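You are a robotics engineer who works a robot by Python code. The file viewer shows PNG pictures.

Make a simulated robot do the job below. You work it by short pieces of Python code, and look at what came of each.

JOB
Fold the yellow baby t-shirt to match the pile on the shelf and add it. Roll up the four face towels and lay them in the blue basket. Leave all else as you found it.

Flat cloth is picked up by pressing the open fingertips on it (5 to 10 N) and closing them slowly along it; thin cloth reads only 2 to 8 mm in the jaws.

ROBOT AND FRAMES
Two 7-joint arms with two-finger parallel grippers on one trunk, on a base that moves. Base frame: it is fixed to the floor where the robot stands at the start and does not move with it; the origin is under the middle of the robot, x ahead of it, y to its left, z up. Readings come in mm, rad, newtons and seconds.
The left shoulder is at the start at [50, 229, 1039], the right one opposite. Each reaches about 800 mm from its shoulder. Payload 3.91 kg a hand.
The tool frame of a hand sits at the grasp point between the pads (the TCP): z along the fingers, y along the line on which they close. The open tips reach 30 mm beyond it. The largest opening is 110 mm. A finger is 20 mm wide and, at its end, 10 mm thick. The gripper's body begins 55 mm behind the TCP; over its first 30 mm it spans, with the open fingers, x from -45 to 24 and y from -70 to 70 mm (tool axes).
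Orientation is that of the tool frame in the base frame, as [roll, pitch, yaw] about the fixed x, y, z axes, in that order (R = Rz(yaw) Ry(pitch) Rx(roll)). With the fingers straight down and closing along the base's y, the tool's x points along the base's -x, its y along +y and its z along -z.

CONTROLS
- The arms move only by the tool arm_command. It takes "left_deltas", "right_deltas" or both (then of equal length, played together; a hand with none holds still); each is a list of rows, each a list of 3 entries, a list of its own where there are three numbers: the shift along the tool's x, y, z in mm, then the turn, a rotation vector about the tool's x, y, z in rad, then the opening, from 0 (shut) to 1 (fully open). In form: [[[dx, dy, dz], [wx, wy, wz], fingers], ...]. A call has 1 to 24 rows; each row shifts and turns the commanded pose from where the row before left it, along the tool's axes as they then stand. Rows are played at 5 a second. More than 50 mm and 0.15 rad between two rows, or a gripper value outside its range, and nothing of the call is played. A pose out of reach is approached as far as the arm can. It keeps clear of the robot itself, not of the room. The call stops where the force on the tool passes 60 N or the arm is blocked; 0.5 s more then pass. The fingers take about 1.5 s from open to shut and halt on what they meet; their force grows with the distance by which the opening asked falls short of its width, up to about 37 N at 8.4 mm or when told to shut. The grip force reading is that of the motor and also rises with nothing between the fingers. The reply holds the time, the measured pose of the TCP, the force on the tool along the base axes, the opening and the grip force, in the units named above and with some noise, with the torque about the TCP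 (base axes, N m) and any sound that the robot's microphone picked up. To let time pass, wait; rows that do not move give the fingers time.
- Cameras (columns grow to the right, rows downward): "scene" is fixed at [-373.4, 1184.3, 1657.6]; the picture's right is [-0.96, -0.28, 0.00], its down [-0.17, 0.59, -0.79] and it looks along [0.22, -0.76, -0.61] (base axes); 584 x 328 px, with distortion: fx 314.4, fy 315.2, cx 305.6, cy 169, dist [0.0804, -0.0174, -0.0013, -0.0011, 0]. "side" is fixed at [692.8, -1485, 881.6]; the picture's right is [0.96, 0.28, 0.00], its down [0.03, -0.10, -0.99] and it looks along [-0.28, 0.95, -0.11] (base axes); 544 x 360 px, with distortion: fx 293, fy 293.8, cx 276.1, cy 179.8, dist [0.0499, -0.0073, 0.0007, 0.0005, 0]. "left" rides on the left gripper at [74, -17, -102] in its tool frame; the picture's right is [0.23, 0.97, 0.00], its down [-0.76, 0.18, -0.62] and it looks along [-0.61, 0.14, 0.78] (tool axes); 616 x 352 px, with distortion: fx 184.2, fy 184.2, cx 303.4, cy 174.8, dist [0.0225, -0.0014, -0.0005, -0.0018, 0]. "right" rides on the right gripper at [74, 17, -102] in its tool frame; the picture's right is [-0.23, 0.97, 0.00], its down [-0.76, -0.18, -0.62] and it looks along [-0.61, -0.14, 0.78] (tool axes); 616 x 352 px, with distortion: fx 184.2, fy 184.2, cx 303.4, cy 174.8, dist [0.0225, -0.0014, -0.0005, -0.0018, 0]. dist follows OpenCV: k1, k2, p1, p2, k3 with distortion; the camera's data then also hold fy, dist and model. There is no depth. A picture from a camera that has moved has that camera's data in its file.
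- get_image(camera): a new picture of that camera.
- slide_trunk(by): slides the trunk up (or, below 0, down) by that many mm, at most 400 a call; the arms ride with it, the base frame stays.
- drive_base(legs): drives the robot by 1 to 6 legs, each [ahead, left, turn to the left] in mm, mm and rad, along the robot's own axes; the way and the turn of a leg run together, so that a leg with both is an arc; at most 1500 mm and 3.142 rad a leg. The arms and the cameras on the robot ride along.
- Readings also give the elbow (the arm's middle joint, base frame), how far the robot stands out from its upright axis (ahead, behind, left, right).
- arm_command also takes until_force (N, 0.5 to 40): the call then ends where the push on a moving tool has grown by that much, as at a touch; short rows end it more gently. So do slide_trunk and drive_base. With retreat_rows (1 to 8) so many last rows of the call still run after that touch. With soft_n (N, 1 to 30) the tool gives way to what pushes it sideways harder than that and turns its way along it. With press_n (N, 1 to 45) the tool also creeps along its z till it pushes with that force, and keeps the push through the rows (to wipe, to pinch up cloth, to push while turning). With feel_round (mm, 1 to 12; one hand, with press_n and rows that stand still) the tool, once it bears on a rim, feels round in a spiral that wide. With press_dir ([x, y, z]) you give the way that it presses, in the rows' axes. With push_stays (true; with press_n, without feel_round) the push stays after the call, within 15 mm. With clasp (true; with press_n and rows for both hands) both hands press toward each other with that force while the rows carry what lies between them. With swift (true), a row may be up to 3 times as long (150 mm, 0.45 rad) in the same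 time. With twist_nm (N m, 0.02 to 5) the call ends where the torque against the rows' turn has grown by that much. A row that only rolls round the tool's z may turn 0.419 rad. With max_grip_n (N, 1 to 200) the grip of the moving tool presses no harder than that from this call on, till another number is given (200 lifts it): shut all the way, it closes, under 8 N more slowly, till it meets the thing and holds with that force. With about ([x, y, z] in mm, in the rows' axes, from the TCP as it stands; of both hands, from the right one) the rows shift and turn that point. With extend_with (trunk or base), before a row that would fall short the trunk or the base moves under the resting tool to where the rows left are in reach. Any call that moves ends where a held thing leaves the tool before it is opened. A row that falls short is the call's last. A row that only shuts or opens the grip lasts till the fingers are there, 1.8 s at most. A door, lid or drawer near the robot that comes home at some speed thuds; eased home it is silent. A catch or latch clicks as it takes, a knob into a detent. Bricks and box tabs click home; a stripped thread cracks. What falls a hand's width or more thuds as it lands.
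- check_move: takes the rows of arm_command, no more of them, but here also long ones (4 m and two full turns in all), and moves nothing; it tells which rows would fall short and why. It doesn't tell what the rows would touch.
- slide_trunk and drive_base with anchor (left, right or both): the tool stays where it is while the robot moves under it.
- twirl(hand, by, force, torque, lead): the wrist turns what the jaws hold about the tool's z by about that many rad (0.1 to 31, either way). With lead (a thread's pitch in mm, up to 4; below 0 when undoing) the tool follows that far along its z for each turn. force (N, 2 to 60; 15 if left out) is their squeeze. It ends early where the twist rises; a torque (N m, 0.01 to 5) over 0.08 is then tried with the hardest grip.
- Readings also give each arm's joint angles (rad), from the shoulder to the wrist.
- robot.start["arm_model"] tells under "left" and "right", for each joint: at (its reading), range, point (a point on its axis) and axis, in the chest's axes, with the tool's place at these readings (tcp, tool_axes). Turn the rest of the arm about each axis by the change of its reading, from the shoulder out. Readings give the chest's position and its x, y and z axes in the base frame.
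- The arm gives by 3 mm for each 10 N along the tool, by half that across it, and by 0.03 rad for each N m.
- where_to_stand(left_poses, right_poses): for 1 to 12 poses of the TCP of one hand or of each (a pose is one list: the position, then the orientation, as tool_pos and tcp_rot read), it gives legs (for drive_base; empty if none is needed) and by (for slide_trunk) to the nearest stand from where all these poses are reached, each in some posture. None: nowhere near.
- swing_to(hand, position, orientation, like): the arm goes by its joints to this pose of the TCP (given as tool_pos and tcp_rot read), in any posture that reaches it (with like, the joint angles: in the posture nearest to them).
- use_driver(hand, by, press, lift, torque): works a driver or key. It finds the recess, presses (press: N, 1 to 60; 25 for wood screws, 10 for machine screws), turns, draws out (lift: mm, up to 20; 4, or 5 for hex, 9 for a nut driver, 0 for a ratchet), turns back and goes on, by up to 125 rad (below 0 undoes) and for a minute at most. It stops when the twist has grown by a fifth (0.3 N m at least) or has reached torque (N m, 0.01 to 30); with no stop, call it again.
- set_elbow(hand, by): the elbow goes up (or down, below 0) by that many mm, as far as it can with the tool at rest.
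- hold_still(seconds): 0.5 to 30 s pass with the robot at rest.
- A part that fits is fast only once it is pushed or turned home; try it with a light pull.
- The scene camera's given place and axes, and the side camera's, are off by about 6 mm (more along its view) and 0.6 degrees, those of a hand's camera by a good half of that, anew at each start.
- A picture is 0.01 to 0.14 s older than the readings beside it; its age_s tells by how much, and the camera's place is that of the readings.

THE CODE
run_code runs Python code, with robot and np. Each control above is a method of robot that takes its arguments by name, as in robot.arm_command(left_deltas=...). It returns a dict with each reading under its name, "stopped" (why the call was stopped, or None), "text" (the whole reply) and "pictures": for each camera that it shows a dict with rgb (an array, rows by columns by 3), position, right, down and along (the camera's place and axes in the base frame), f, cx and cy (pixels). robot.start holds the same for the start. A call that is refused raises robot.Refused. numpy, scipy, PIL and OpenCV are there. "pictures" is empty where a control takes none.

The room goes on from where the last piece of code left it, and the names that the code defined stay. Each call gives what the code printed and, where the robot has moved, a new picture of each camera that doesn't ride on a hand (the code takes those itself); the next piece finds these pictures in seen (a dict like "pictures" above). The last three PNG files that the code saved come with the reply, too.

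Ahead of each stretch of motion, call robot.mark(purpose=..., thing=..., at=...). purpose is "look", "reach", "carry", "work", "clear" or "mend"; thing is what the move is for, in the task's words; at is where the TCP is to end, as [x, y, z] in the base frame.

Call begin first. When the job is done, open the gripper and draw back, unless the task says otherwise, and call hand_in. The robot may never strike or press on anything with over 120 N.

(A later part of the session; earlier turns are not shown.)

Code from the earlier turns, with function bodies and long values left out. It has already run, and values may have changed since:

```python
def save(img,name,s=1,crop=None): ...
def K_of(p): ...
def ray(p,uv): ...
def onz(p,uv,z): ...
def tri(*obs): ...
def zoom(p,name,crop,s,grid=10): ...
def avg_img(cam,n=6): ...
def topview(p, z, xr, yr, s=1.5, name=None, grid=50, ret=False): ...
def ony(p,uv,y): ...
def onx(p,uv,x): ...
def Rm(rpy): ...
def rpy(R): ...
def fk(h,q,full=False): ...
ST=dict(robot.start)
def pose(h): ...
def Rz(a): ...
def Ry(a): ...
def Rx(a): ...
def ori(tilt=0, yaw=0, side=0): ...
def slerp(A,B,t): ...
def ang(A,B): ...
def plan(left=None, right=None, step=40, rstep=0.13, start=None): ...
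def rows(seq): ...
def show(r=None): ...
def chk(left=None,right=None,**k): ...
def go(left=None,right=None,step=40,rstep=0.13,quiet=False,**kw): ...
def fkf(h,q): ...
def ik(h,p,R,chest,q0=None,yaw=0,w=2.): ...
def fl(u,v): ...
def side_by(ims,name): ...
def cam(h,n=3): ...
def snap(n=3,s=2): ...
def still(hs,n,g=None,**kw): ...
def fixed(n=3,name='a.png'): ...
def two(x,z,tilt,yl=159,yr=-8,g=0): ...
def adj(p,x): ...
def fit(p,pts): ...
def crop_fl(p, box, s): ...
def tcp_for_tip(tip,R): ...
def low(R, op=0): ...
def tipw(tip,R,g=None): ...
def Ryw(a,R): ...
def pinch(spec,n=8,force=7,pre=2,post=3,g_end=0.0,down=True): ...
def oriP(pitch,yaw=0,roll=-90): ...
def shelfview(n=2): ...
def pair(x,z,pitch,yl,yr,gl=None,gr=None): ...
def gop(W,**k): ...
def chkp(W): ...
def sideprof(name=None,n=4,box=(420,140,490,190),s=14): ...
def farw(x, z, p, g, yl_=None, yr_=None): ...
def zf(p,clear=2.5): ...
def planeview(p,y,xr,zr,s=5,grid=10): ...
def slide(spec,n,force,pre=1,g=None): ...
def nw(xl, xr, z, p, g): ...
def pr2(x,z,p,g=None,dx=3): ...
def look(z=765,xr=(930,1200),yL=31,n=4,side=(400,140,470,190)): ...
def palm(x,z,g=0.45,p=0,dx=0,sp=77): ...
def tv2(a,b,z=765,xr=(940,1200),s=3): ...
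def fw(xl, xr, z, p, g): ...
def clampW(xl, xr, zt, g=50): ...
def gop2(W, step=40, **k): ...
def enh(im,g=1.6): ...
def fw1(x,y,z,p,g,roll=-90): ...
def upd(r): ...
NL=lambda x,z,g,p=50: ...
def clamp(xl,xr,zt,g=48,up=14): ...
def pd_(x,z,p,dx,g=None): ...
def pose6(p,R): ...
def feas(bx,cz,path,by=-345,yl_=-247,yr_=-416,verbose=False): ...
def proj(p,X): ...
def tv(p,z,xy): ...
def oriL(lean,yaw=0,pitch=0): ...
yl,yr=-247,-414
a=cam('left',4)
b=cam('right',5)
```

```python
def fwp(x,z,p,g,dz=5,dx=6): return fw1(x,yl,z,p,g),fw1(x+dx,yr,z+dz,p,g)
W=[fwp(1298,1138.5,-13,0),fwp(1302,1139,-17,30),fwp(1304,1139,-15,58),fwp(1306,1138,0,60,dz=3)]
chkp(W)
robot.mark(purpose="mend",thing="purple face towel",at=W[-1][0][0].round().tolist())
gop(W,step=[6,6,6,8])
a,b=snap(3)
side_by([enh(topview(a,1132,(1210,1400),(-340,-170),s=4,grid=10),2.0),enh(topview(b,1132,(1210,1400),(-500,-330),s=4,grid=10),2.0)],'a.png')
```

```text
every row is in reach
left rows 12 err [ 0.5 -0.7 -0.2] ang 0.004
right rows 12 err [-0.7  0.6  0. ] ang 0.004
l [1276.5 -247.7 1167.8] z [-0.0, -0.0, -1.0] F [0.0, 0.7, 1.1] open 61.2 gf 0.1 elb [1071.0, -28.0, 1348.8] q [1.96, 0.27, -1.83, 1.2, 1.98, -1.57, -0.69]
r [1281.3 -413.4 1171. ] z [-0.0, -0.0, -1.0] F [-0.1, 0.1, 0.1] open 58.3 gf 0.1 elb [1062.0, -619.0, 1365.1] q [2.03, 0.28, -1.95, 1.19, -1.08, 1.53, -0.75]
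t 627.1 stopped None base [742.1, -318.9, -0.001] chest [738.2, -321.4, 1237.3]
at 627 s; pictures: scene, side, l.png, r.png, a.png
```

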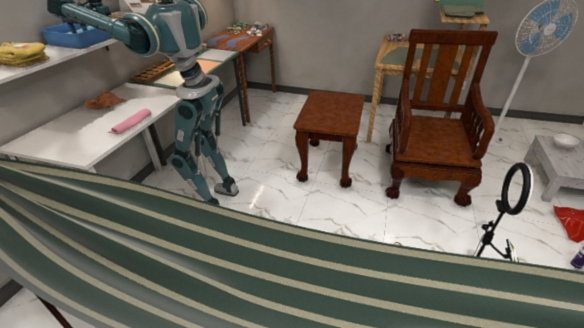

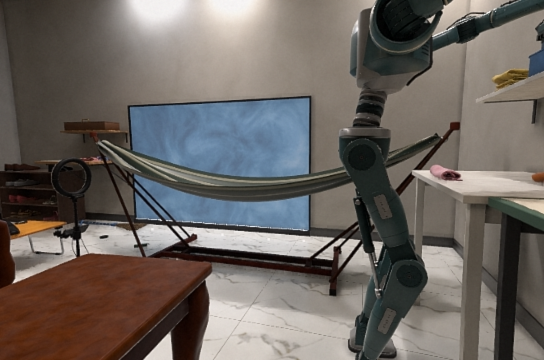

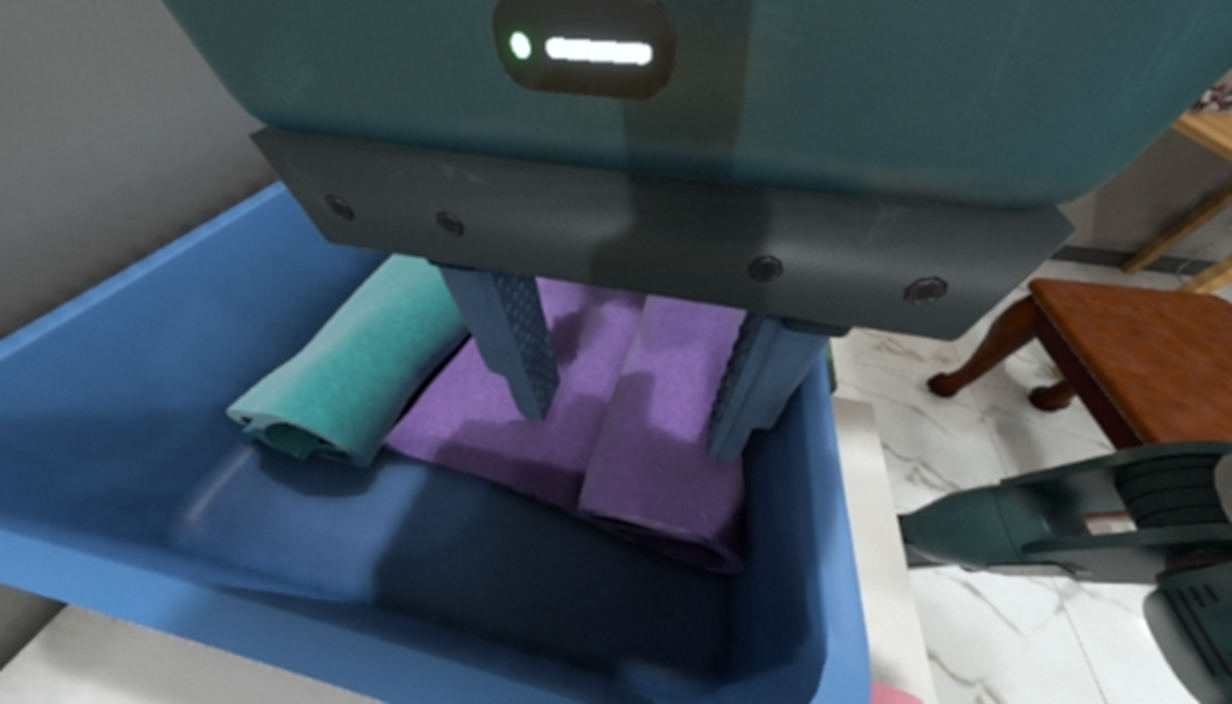

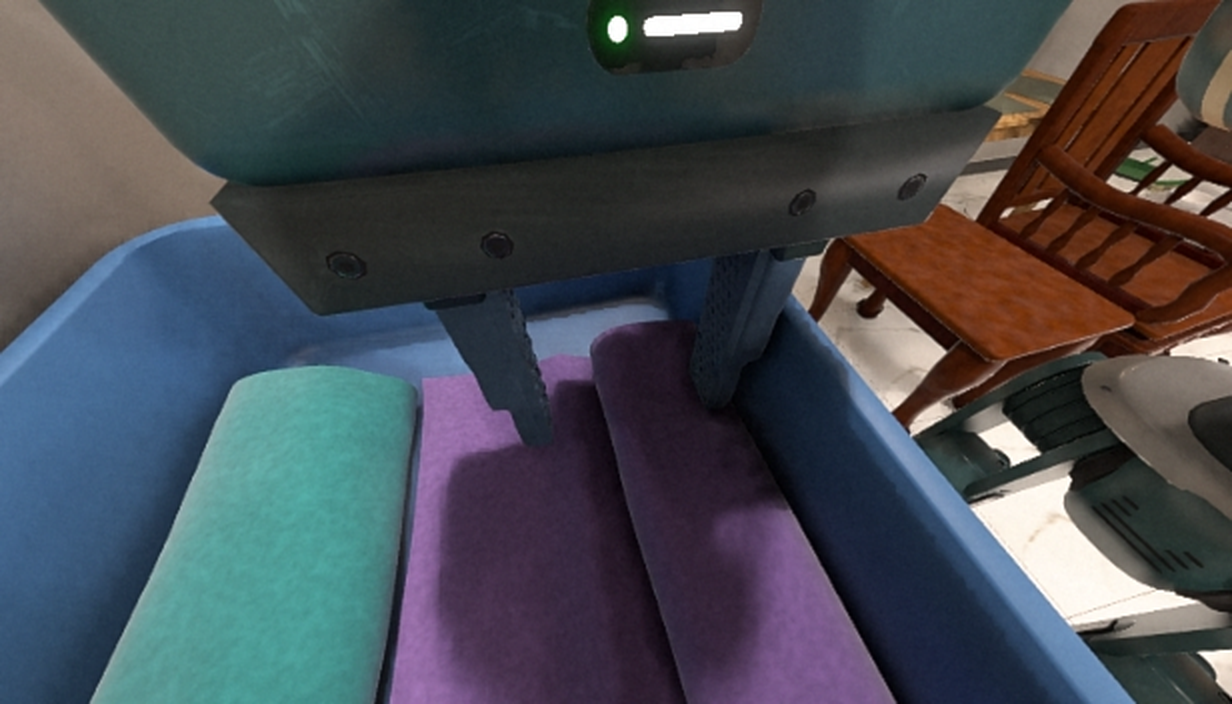

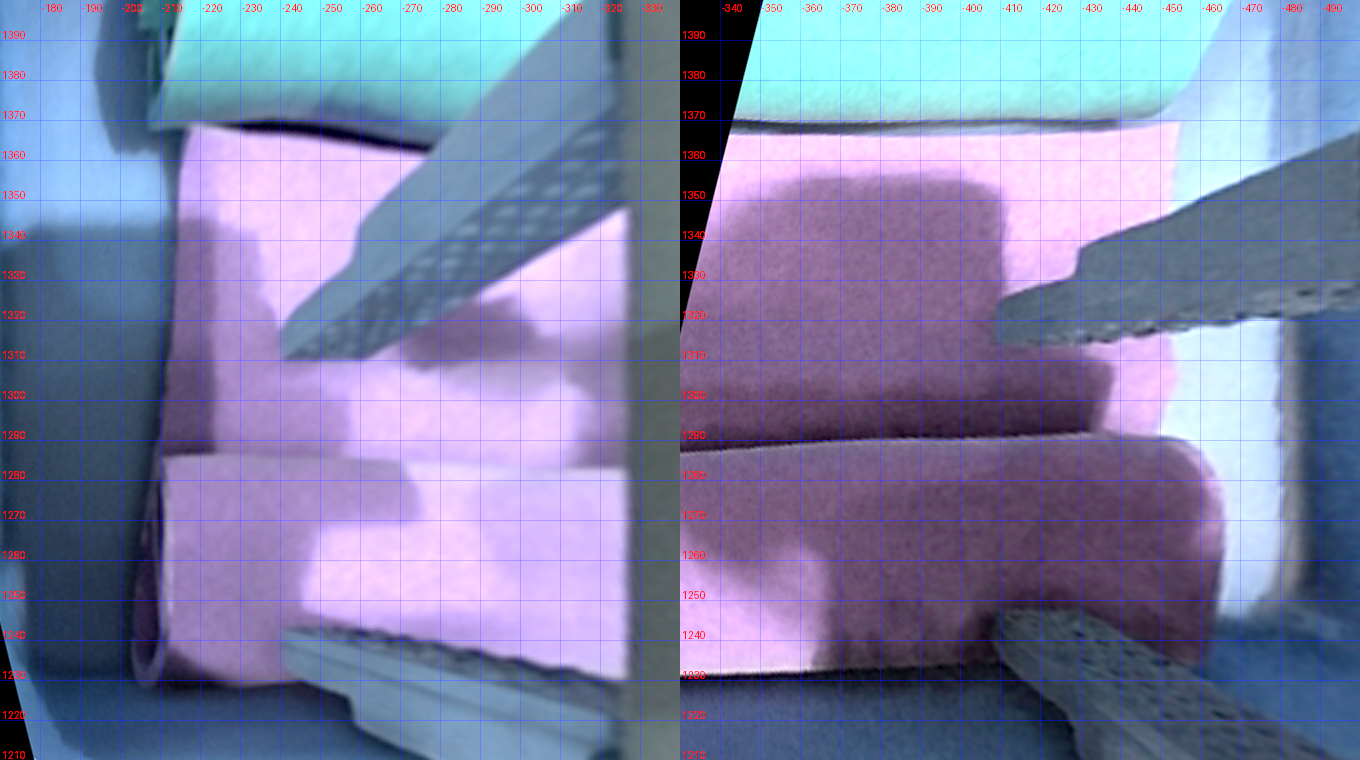

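```python
def nw1(x,y,z,p,g):
    c=np.array([np.cos(np.radians(p)),np.sin(np.radians(p))]);t=np.array([x,z])+max(g,6)/2*c
    return tipw((t[0],y,t[1]),oriP(p),g/110)
def nwp(x,z,p,g,dz=3,dx=6): return nw1(x,yl,z,p,g),nw1(x+dx,yr,z+dz,p,g)
W=[nwp(1246,1130.5,0,72),nwp(1270,1130.5,4,76),nwp(1270,1152,4,80),nwp(1246,1153,0,90)]
chkp(W)
robot.mark(purpose="mend",thing="purple face towel",at=W[-1][0][0].round().tolist())
gop(W,step=[5,6,8,12])
a,b=snap(3)
side_by([enh(topview(a,1132,(1210,1400),(-340,-170),s=4,grid=10),2.0),enh(topview(b,1132,(1210,1400),(-500,-330),s=4,grid=10),2.0)],'a.png')
```

```text
every row is in reach
left rows 12 err [-0.3  0.1  0.5] ang 0.005
right rows 12 err [ 0.4  0.6 -0.5] ang 0.006
l [1290.7 -246.9 1183.5] z [0.0, 0.0, -1.0] F [-0.3, 0.3, 1.1] open 89.5 gf 0.1 elb [1071.9, -42.1, 1350.9] q [1.97, 0.23, -1.83, 1.09, 1.99, -1.62, -0.75]
r [1297.4 -413.4 1185.5] z [0.0, -0.0, -1.0] F [0.1, 0.0, -0.1] open 89.5 gf 0.1 elb [1066.0, -605.1, 1362.1] q [2.02, 0.24, -1.92, 1.07, -1.08, 1.58, -0.82]
t 630.6 stopped None base [742.1, -318.8, -0.001] chest [738.0, -321.3, 1236.3]
at 631 s; pictures: scene, side, l.png, r.png, a.png
```

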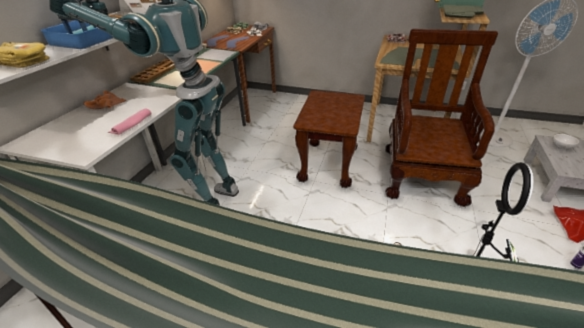

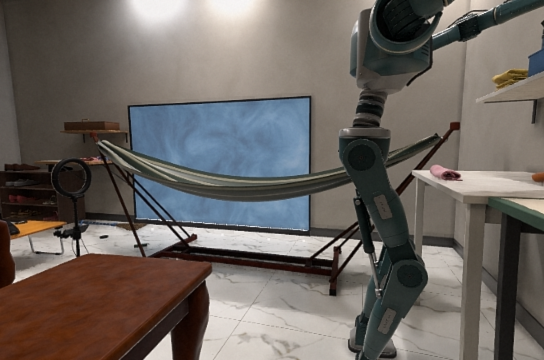

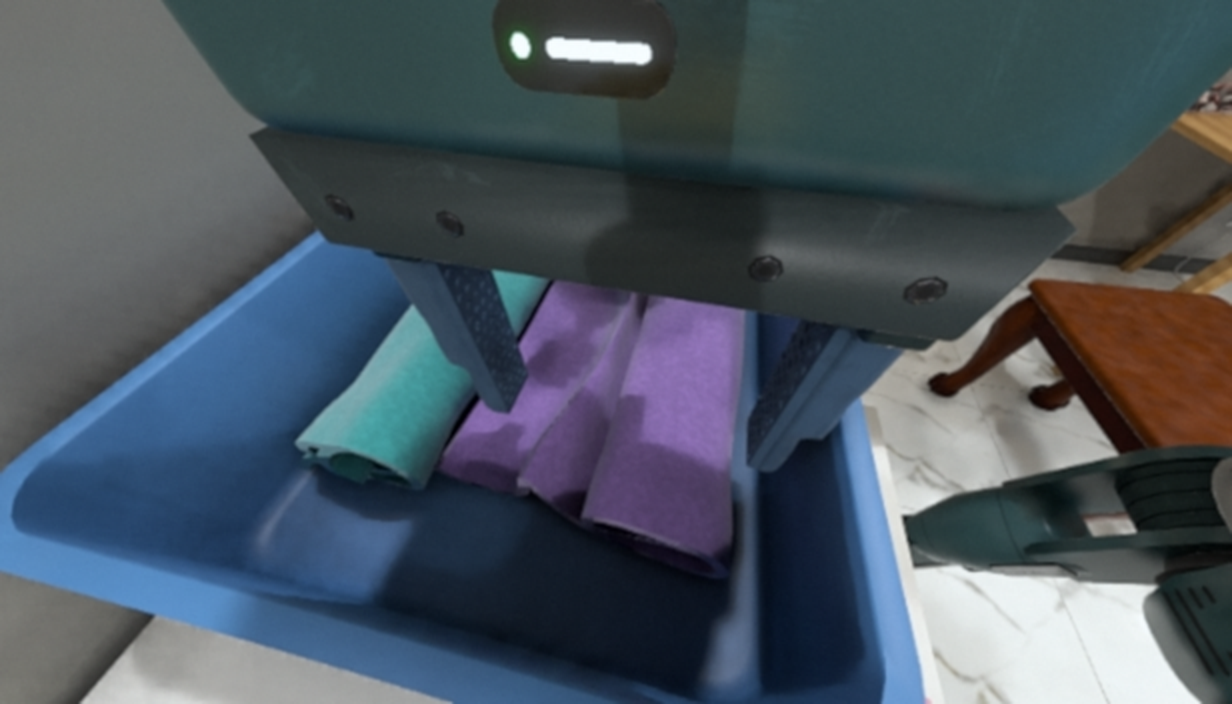

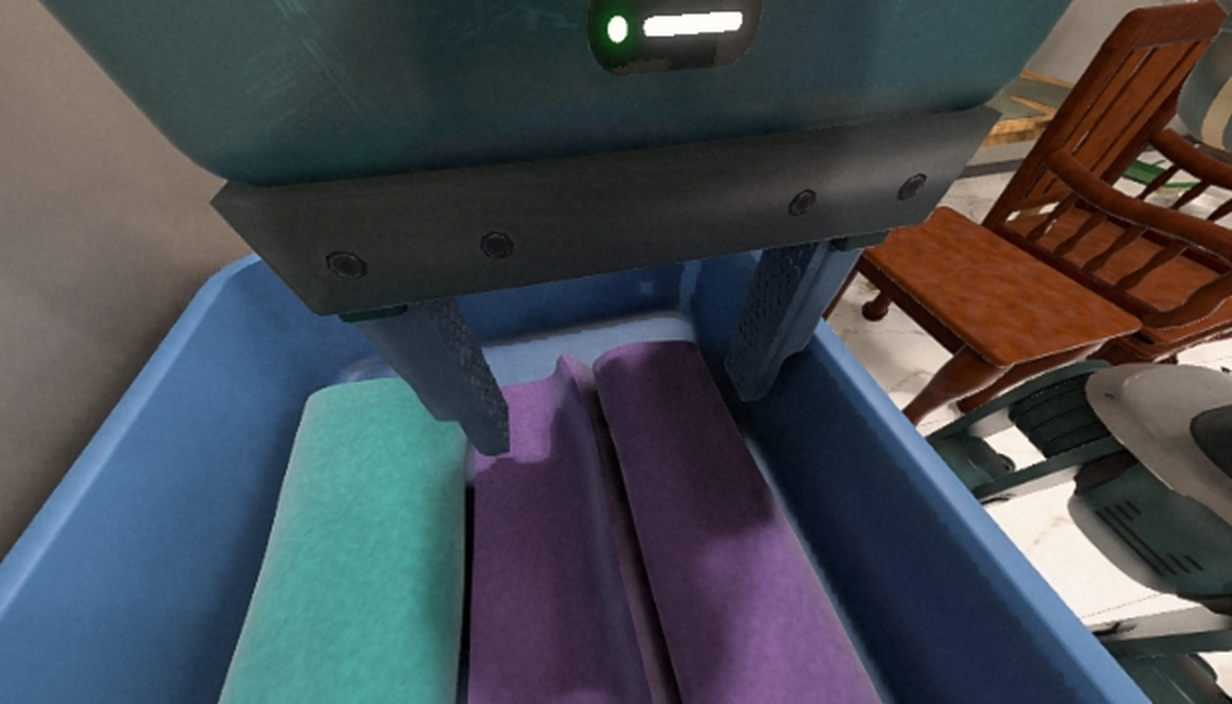

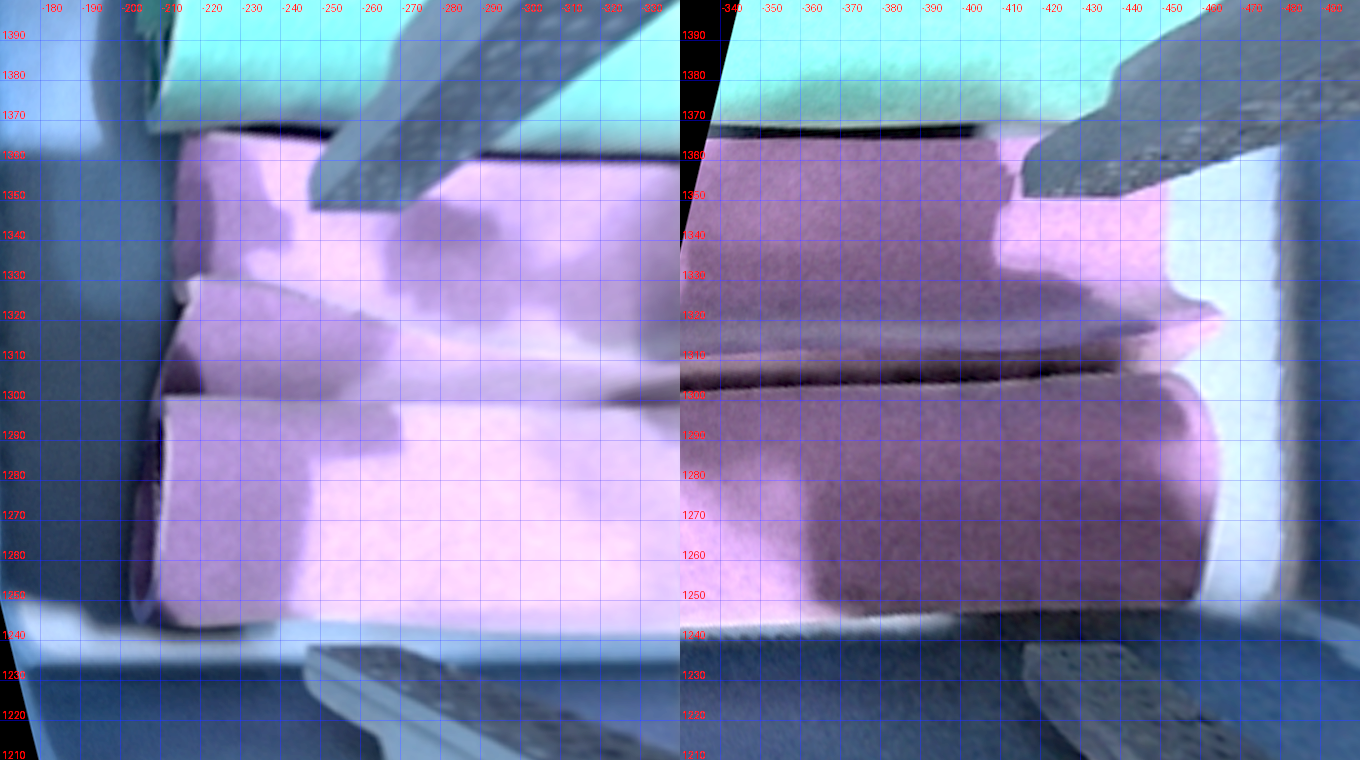

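```python
k=dict(dz=1.5,dx=5)
W=[nwp(1244,1141,-3,88,**k),nwp(1244,1126,-1,88,**k),nwp(1253,1127,3,88,**k),nwp(1262,1135,9,86,**k),nwp(1276,1143,11,78,**k),nwp(1292,1148,12,70,**k)]
chkp(W)
robot.mark(purpose="mend",thing="purple face towel",at=W[-1][0][0].round().tolist())
gop(W,step=[8,6,7,7,7,7])
a,b=snap(3)
side_by([enh(topview(a,1138,(1210,1400),(-340,-170),s=4,grid=10),2.0),enh(topview(b,1138,(1210,1400),(-500,-330),s=4,grid=10),2.0)],'a.png')
```

```text
every row is in reach
left rows 13 err [ 0.   0.1 -0.8] ang 0.004
right rows 13 err [ 0.5 -0.8 -0.6] ang 0.006
l [1320.  -246.9 1183.8] z [0.21, 0.0, -0.98] F [-0.1, 1.1, 1.1] open 70.4 gf 0.0 elb [1069.0, -34.1, 1355.0] q [1.99, 0.25, -1.85, 1.15, 1.85, -1.46, -0.72]
r [1325.5 -414.8 1185.5] z [0.21, 0.01, -0.98] F [-0.2, 0.4, -0.1] open 69.5 gf 0.0 elb [1062.0, -617.0, 1365.1] q [2.03, 0.27, -1.93, 1.15, -1.22, 1.41, -0.77]
t 633.6 stopped None base [742.1, -318.8, -0.001] chest [737.9, -321.7, 1236.2]
at 634 s; pictures: scene, side, l.png, r.png, a.png
```

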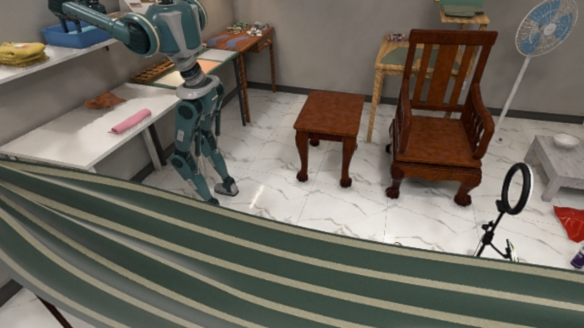

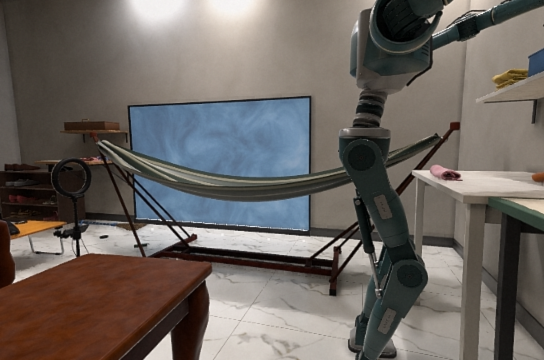

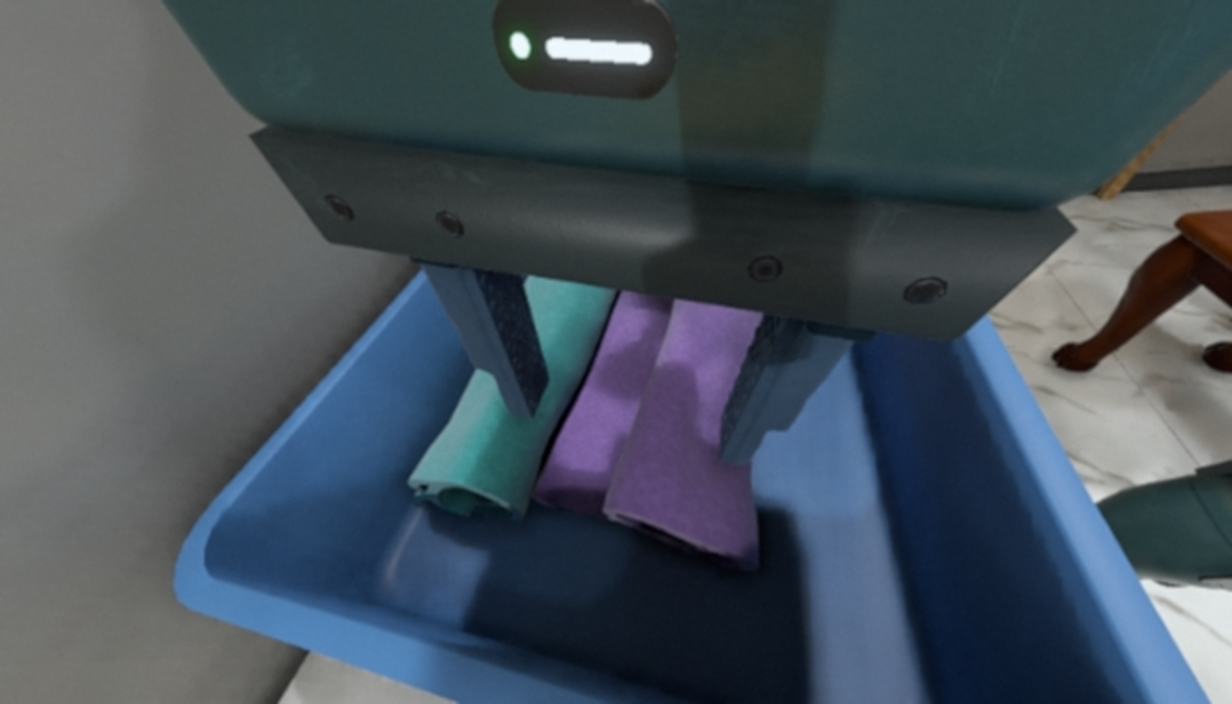

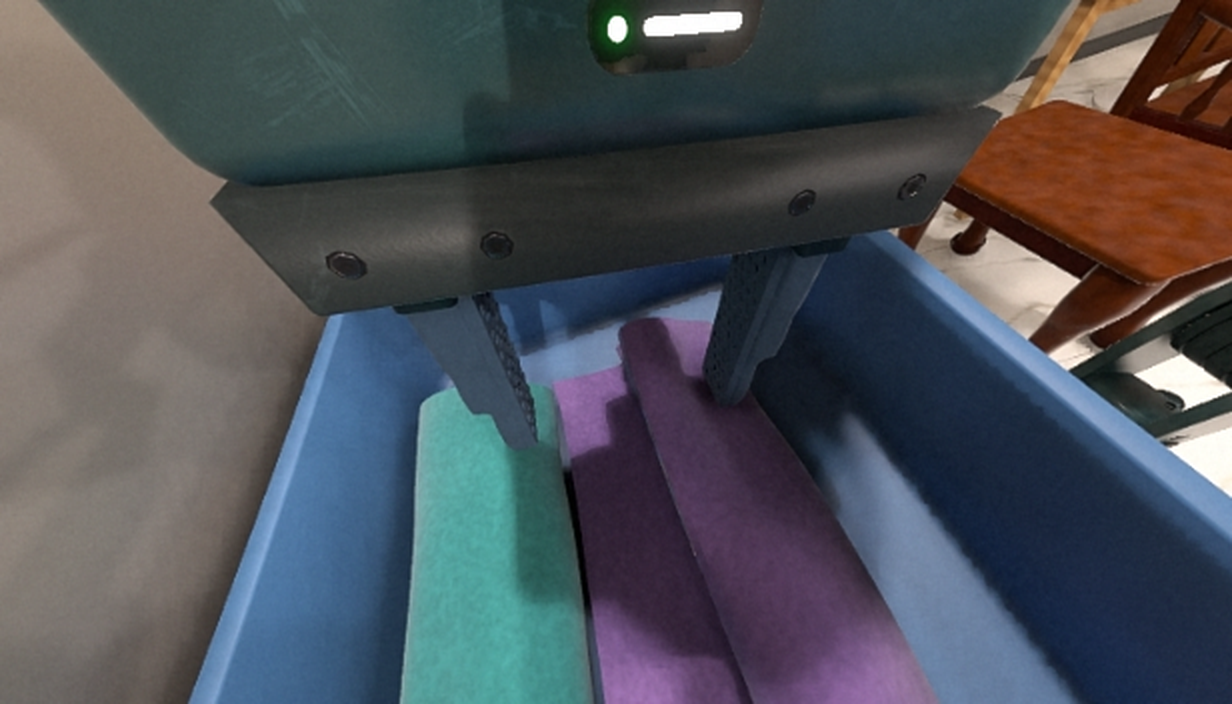

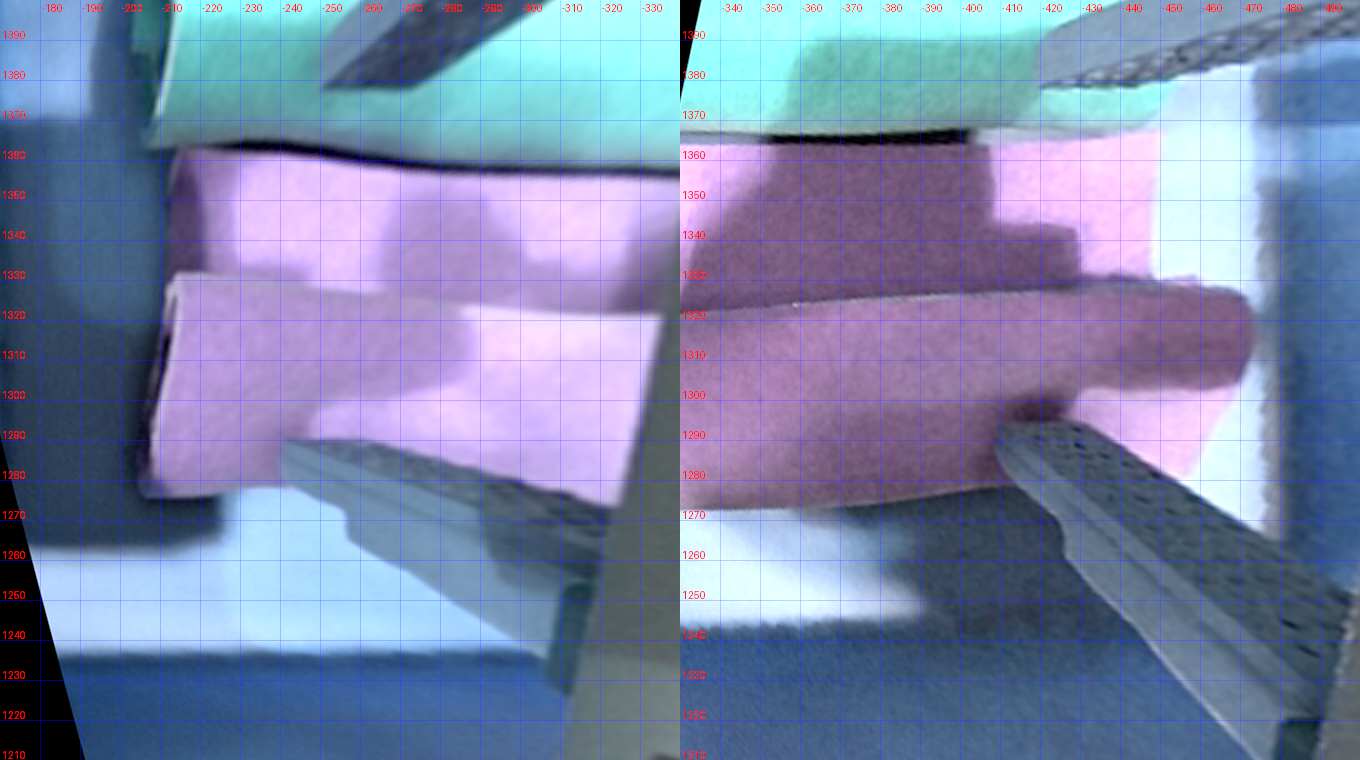

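```python
a=cam('left',12);b=cam('right',8)
side_by([enh(crop_fl(a,(570,470,790,600),8),3.0),enh(crop_fl(b,(570,290,750,420),8),2.4)],'r.png')
```

```text
at 634 s; pictures: r.png
```

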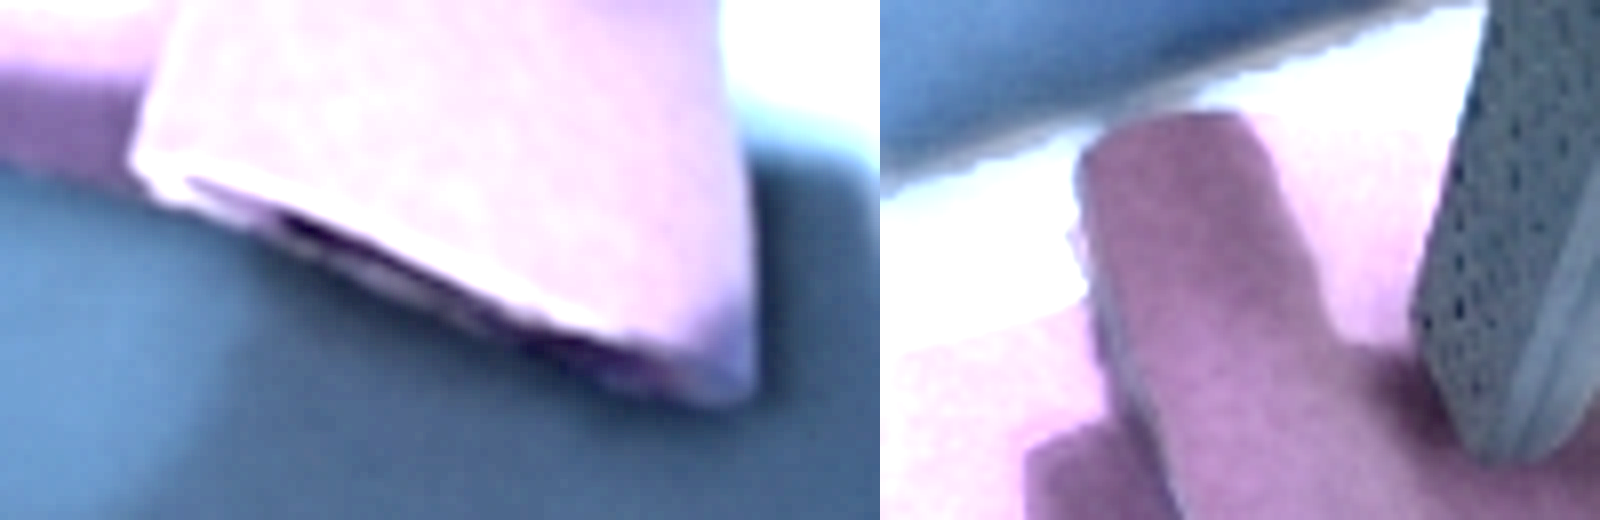

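```python
k=dict(dz=1.5,dx=2)
W=[nwp(1284,1160,8,70,**k),nwp(1268,1158,2,70,**k),nwp(1268,1131,0,68,**k)]
robot.mark(purpose="mend",thing="purple face towel",at=W[-1][0][0].round().tolist())
gop(W,step=[10,10,10],quiet=True)
e=[np.linalg.norm(pose(h)[0]-W[-1][i][0]) for i,h in enumerate(('left','right'))];print(e)
if max(e)<5: still(['left','right'],1,0.0)
show()
if min(ST['left_opening'],ST['right_opening'])>4:
    W=[pr2(1303,1150,1,dx=3),pr2(1320,1215,10,dx=5),pr2(1300,1310,30,dx=7)]
    chkp(W)
    gop(W,step=[10,22,28])
a,b=snap(3)
```

```text
[np.float64(0.7999999999999545), np.float64(0.72801098892803)]
l [1301.4 -247.6 1162.3] z [0.0, -0.0, -1.0] F [0.6, 0.1, 3.6] open 8.4 gf 33.3 elb [1078.1, -46.1, 1339.9] q [1.93, 0.21, -1.84, 1.05, 1.97, -1.58, -0.78]
r [1303.6 -413.7 1163.2] z [0.0, -0.0, -1.0] F [0.4, 0.5, 1.4] open 8.4 gf 28.8 elb [1072.0, -605.2, 1348.9] q [1.97, 0.24, -1.92, 1.06, -1.12, 1.56, -0.82]
t 637.2 stopped None base [742.1, -318.8, -0.001] chest [737.7, -321.6, 1236.4]
every row is in reach
left rows 10 err [ 0.6  0.4 -0.7] ang 0.004
right rows 10 err [ 0.7  0.5 -0.2] ang 0.006
l [1285.6 -246.6 1335.3] z [0.5, 0.0, -0.87] F [-0.1, 0.8, 0.2] open 7.9 gf 32.0 elb [1017.1, -12.1, 1430.0] q [2.29, 0.33, -1.79, 1.33, 1.79, -1.47, -0.6]
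r [1292.7 -413.5 1335.8] z [0.5, -0.0, -0.87] F [0.2, 0.6, -0.3] open 8.1 gf 26.7 elb [1007.2, -637.0, 1438.9] q [2.34, 0.34, -1.88, 1.32, -1.29, 1.41, -0.65]
t 639.7 stopped None base [742.0, -318.8, -0.001] chest [738.0, -321.6, 1236.3]
at 640 s; pictures: scene, side, l.png, r.png
```

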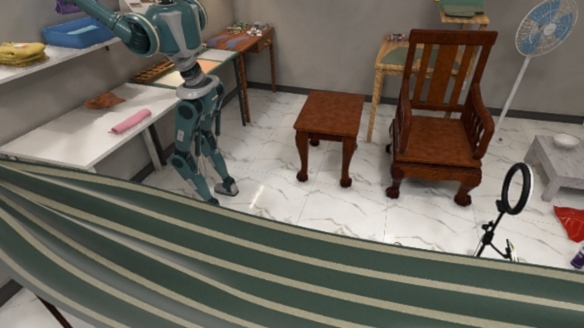

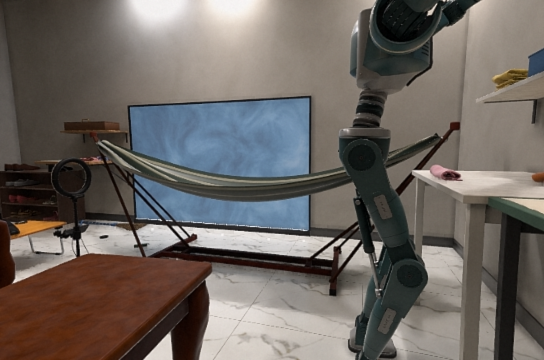

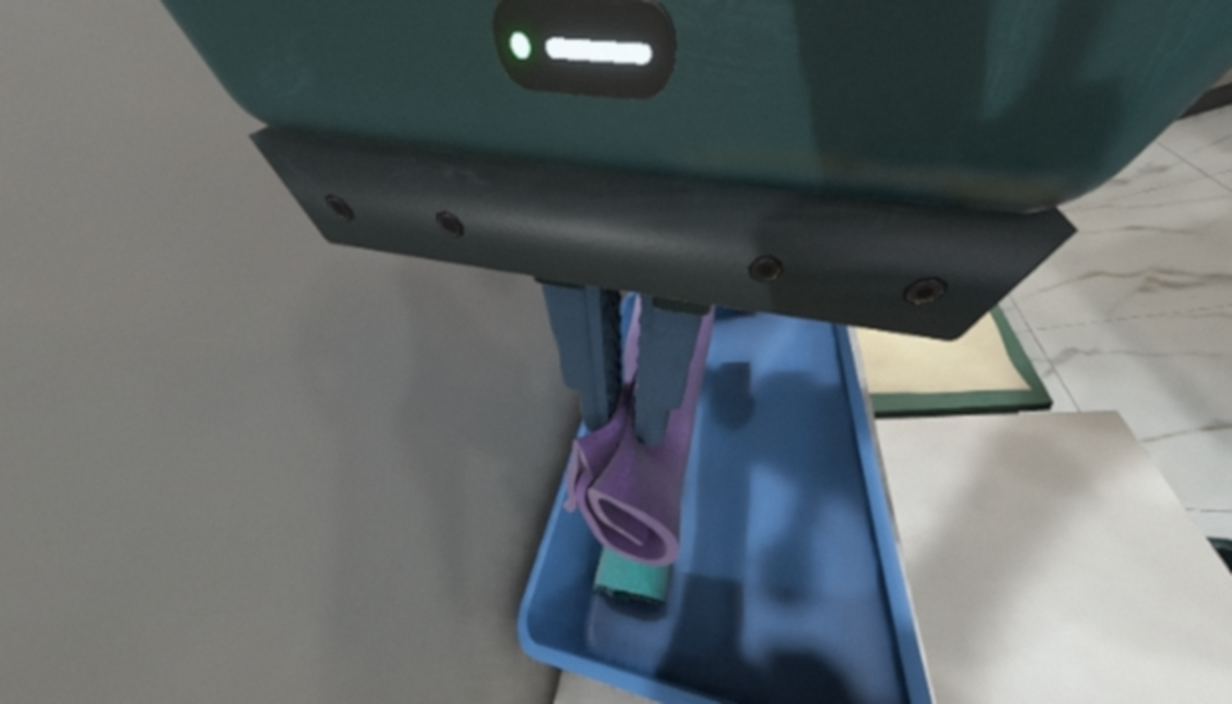

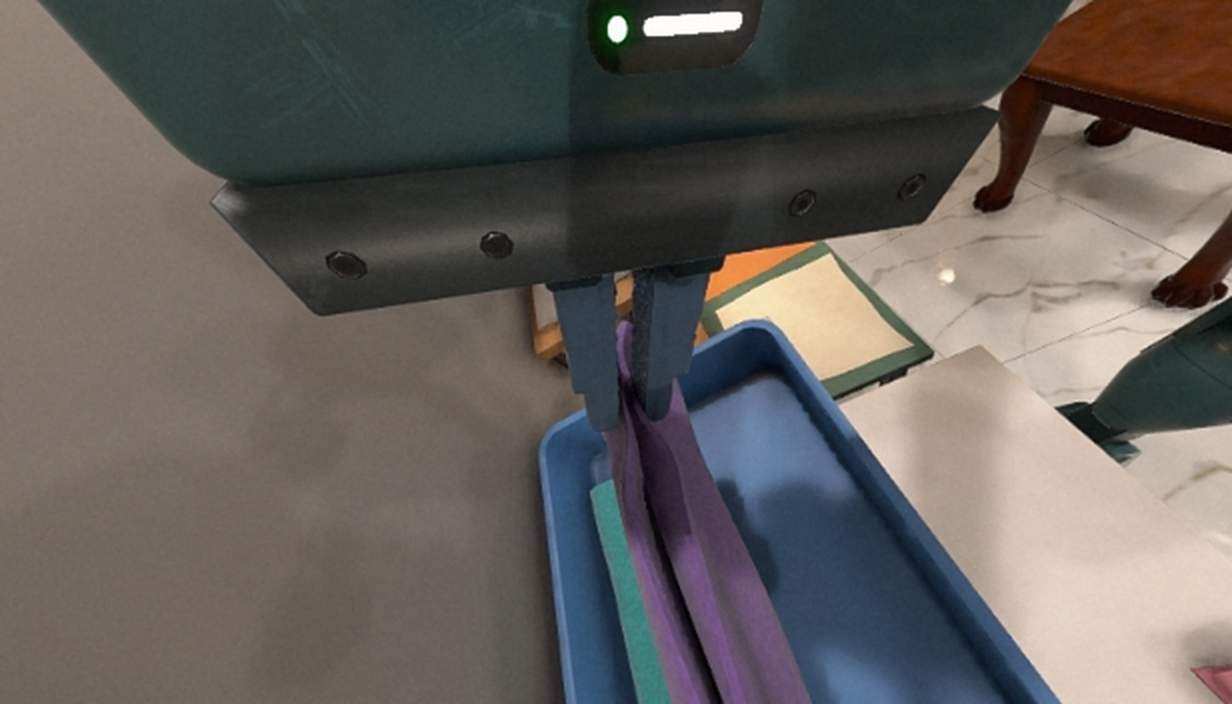

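```python
enh(crop_fl(a,(540,400,720,600),8),2.2).save('a.png')
robot.mark(purpose="mend",thing="purple face towel",at=[1000,-290,810])
gop([pr2(1190,1300,38,dx=7)],step=30,quiet=True)
r=upd(robot.drive_base(legs=[[-167,-38,0]]))
r=upd(robot.slide_trunk(by=-130));show()
yl,yr=-291,-458
W=[pr2(1030,1000,28,dx=7),pr2(1035,850,12,dx=7)]
chkp(W)
gop(W,step=35)
a,b=snap(3)
enh(sideprof(None,5,box=(440,130,520,200),s=11)).save('a.png')
```

```text
l [1004.8 -282.7 1193.9] z [0.62, -0.0, -0.79] F [0.1, 0.6, 1.1] open 7.9 gf 31.5 elb [799.0, 4.0, 1323.0] q [2.46, 0.51, -1.76, 1.9, 1.74, -1.43, -0.21]
r [1012.  -450.5 1194.6] z [0.61, -0.0, -0.79] F [-0.3, 0.1, -0.5] open 7.9 gf 27.7 elb [781.9, -729.0, 1333.1] q [2.55, 0.53, -1.88, 1.9, -1.36, 1.36, -0.28]
t 646.0 stopped None base [569.9, -360.2, 0.002] chest [571.2, -359.1, 1106.5]
every row is in reach
left rows 10 err [-0.3  0.5 -1. ] ang 0.006
right rows 10 err [ 0.1  0.1 -1.2] ang 0.007
l [1028.5 -290.5  878.3] z [0.21, 0.0, -0.98] F [0.4, 0.7, 1.1] open 7.7 gf 31.0 elb [904.0, -31.1, 1188.0] q [1.88, 0.38, -2.08, 1.83, 1.54, -1.09, -0.14]
r [1035.9 -457.9  878.1] z [0.21, 0.0, -0.98] F [-0.4, 0.3, 0.0] open 7.9 gf 26.8 elb [893.0, -704.2, 1203.9] q [1.95, 0.44, -2.18, 1.86, -1.57, 1.01, -0.2]
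t 648.7 stopped None base [570.0, -360.2, 0.002] chest [570.9, -359.2, 1107.4]
at 650 s; pictures: scene, side, l.png, r.png, a.png
```

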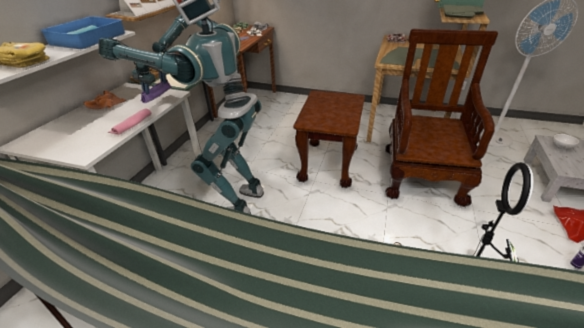

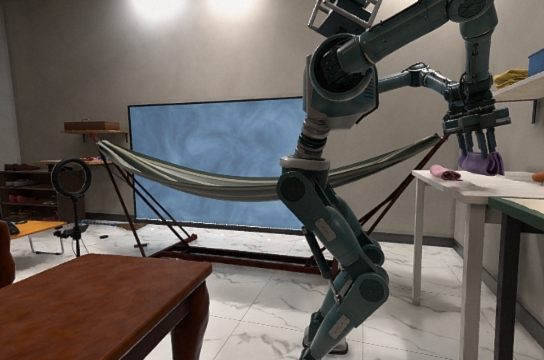

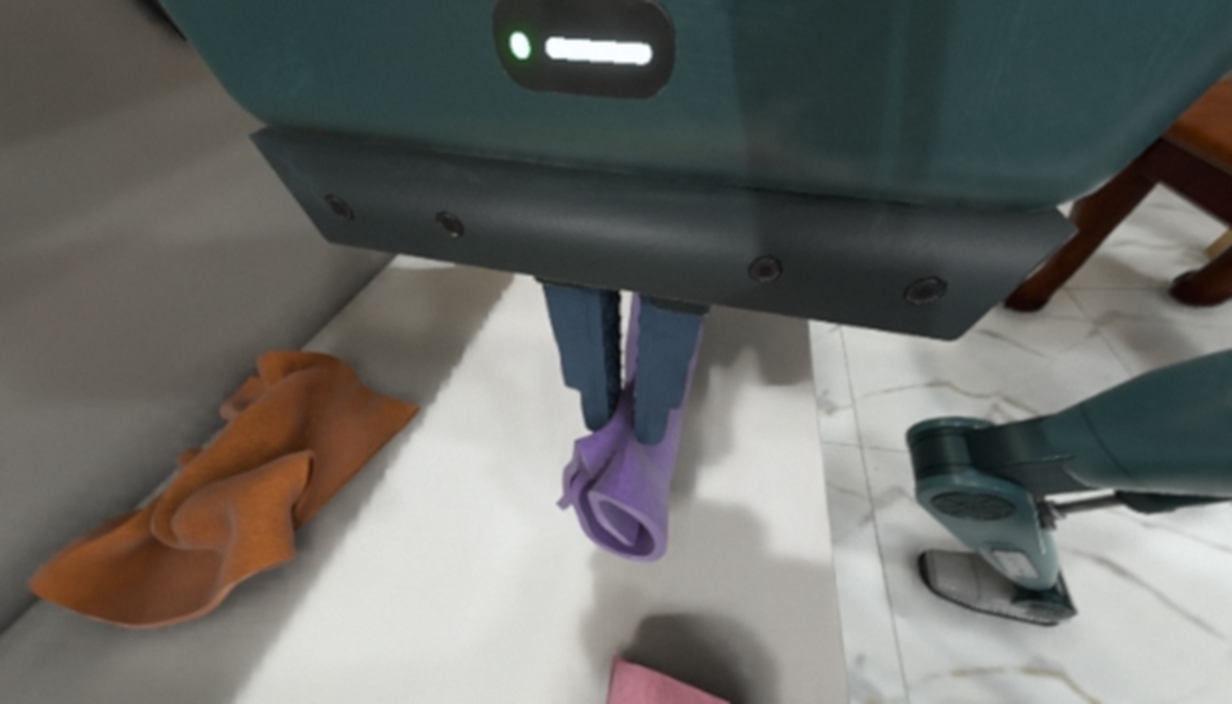

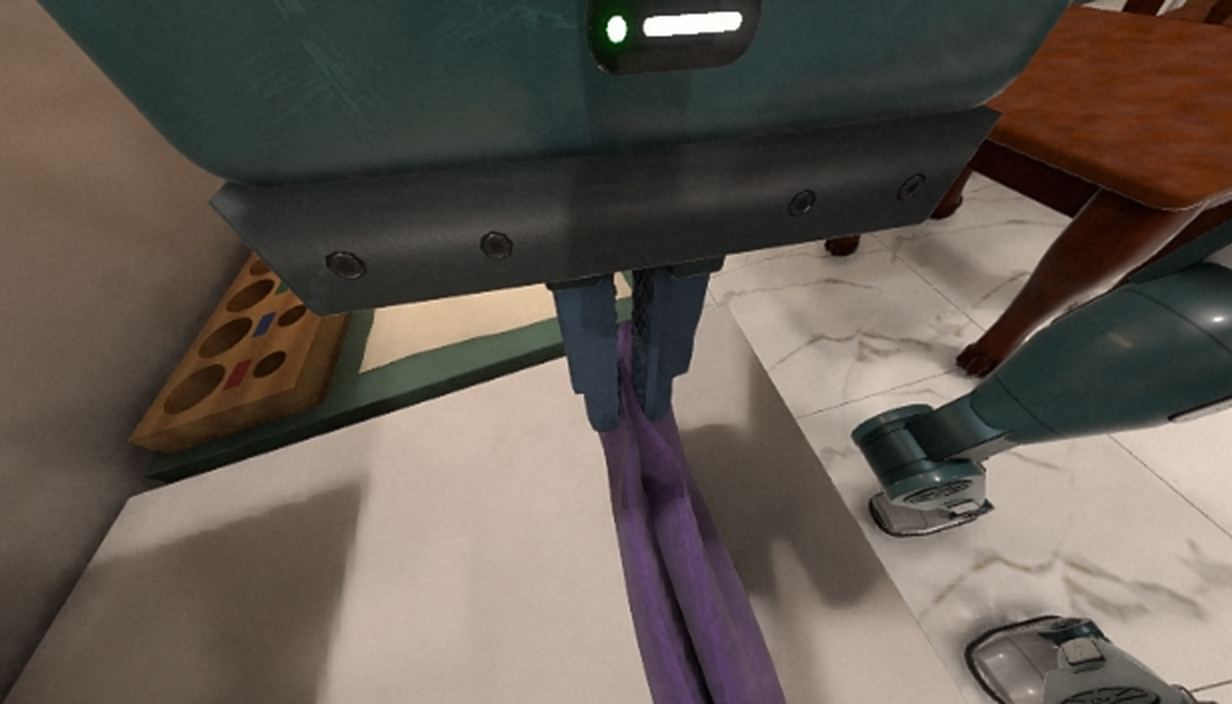

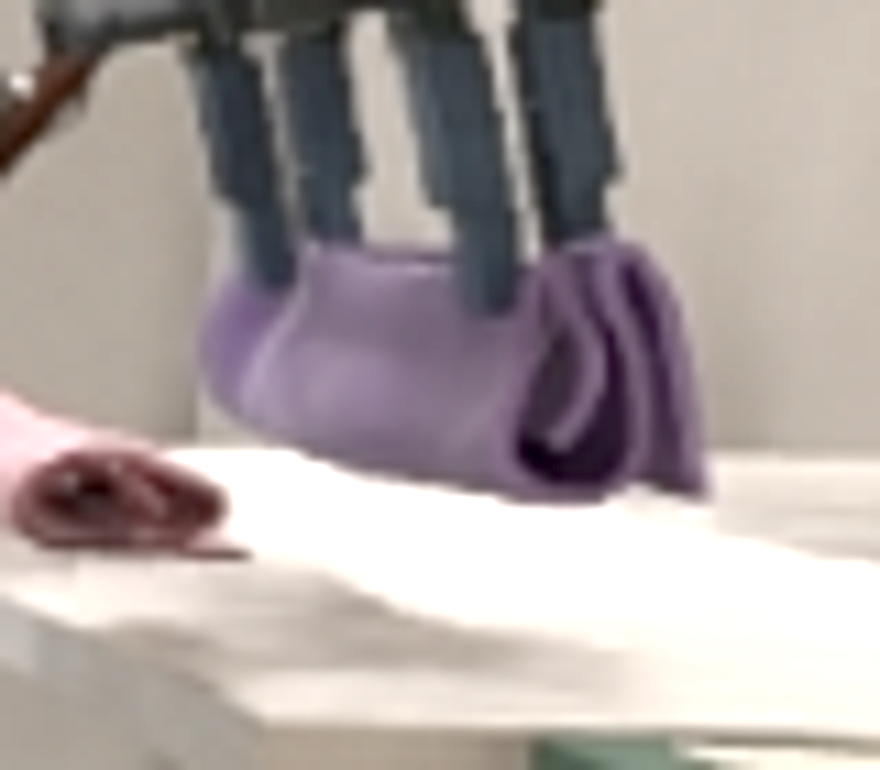

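```python
W=[pr2(1085,818,14,dx=7),pr2(1072,800,18,dx=7),pr2(1048,784,26,dx=7),fw(1044,1051,785,24,30),fw(1036,1043,812,12,44),fw(1030,1037,816,0,48)]
chkp(W)
robot.mark(purpose="mend",thing="purple face towel",at=W[2][0][0].round().tolist())
gop(W,step=[20,10,10,5,12,12])
a,b=snap(4)
side_by([topview(a,765,(930,1200),(-380,-200),s=3,grid=20),topview(b,765,(930,1200),(-540,-360),s=3,grid=20)],'r.png')
enh(sideprof(None,6,box=(450,160,540,200),s=14)).save('a.png')
```

```text
every row is in reach
left rows 19 err [-0.1 -0.1  0.6] ang 0.009
right rows 19 err [-0.2 -0.7  0.8] ang 0.009
l [1005.9 -291.1  846.6] z [-0.01, 0.0, -1.0] F [0.1, 0.8, 0.7] open 47.5 gf 0.1 elb [911.0, -35.0, 1161.1] q [1.79, 0.36, -2.07, 1.74, 1.73, -1.14, -0.29]
r [1012.8 -458.7  846.8] z [-0.01, 0.0, -1.0] F [-0.4, 0.2, 0.1] open 48.0 gf 0.1 elb [902.9, -710.0, 1158.1] q [1.79, 0.46, -2.07, 1.76, -1.44, 1.15, -0.35]
t 654.2 stopped None base [569.9, -360.2, 0.002] chest [571.1, -359.3, 1106.4]
at 654 s; pictures: scene, side, l.png, r.png, a.png
```

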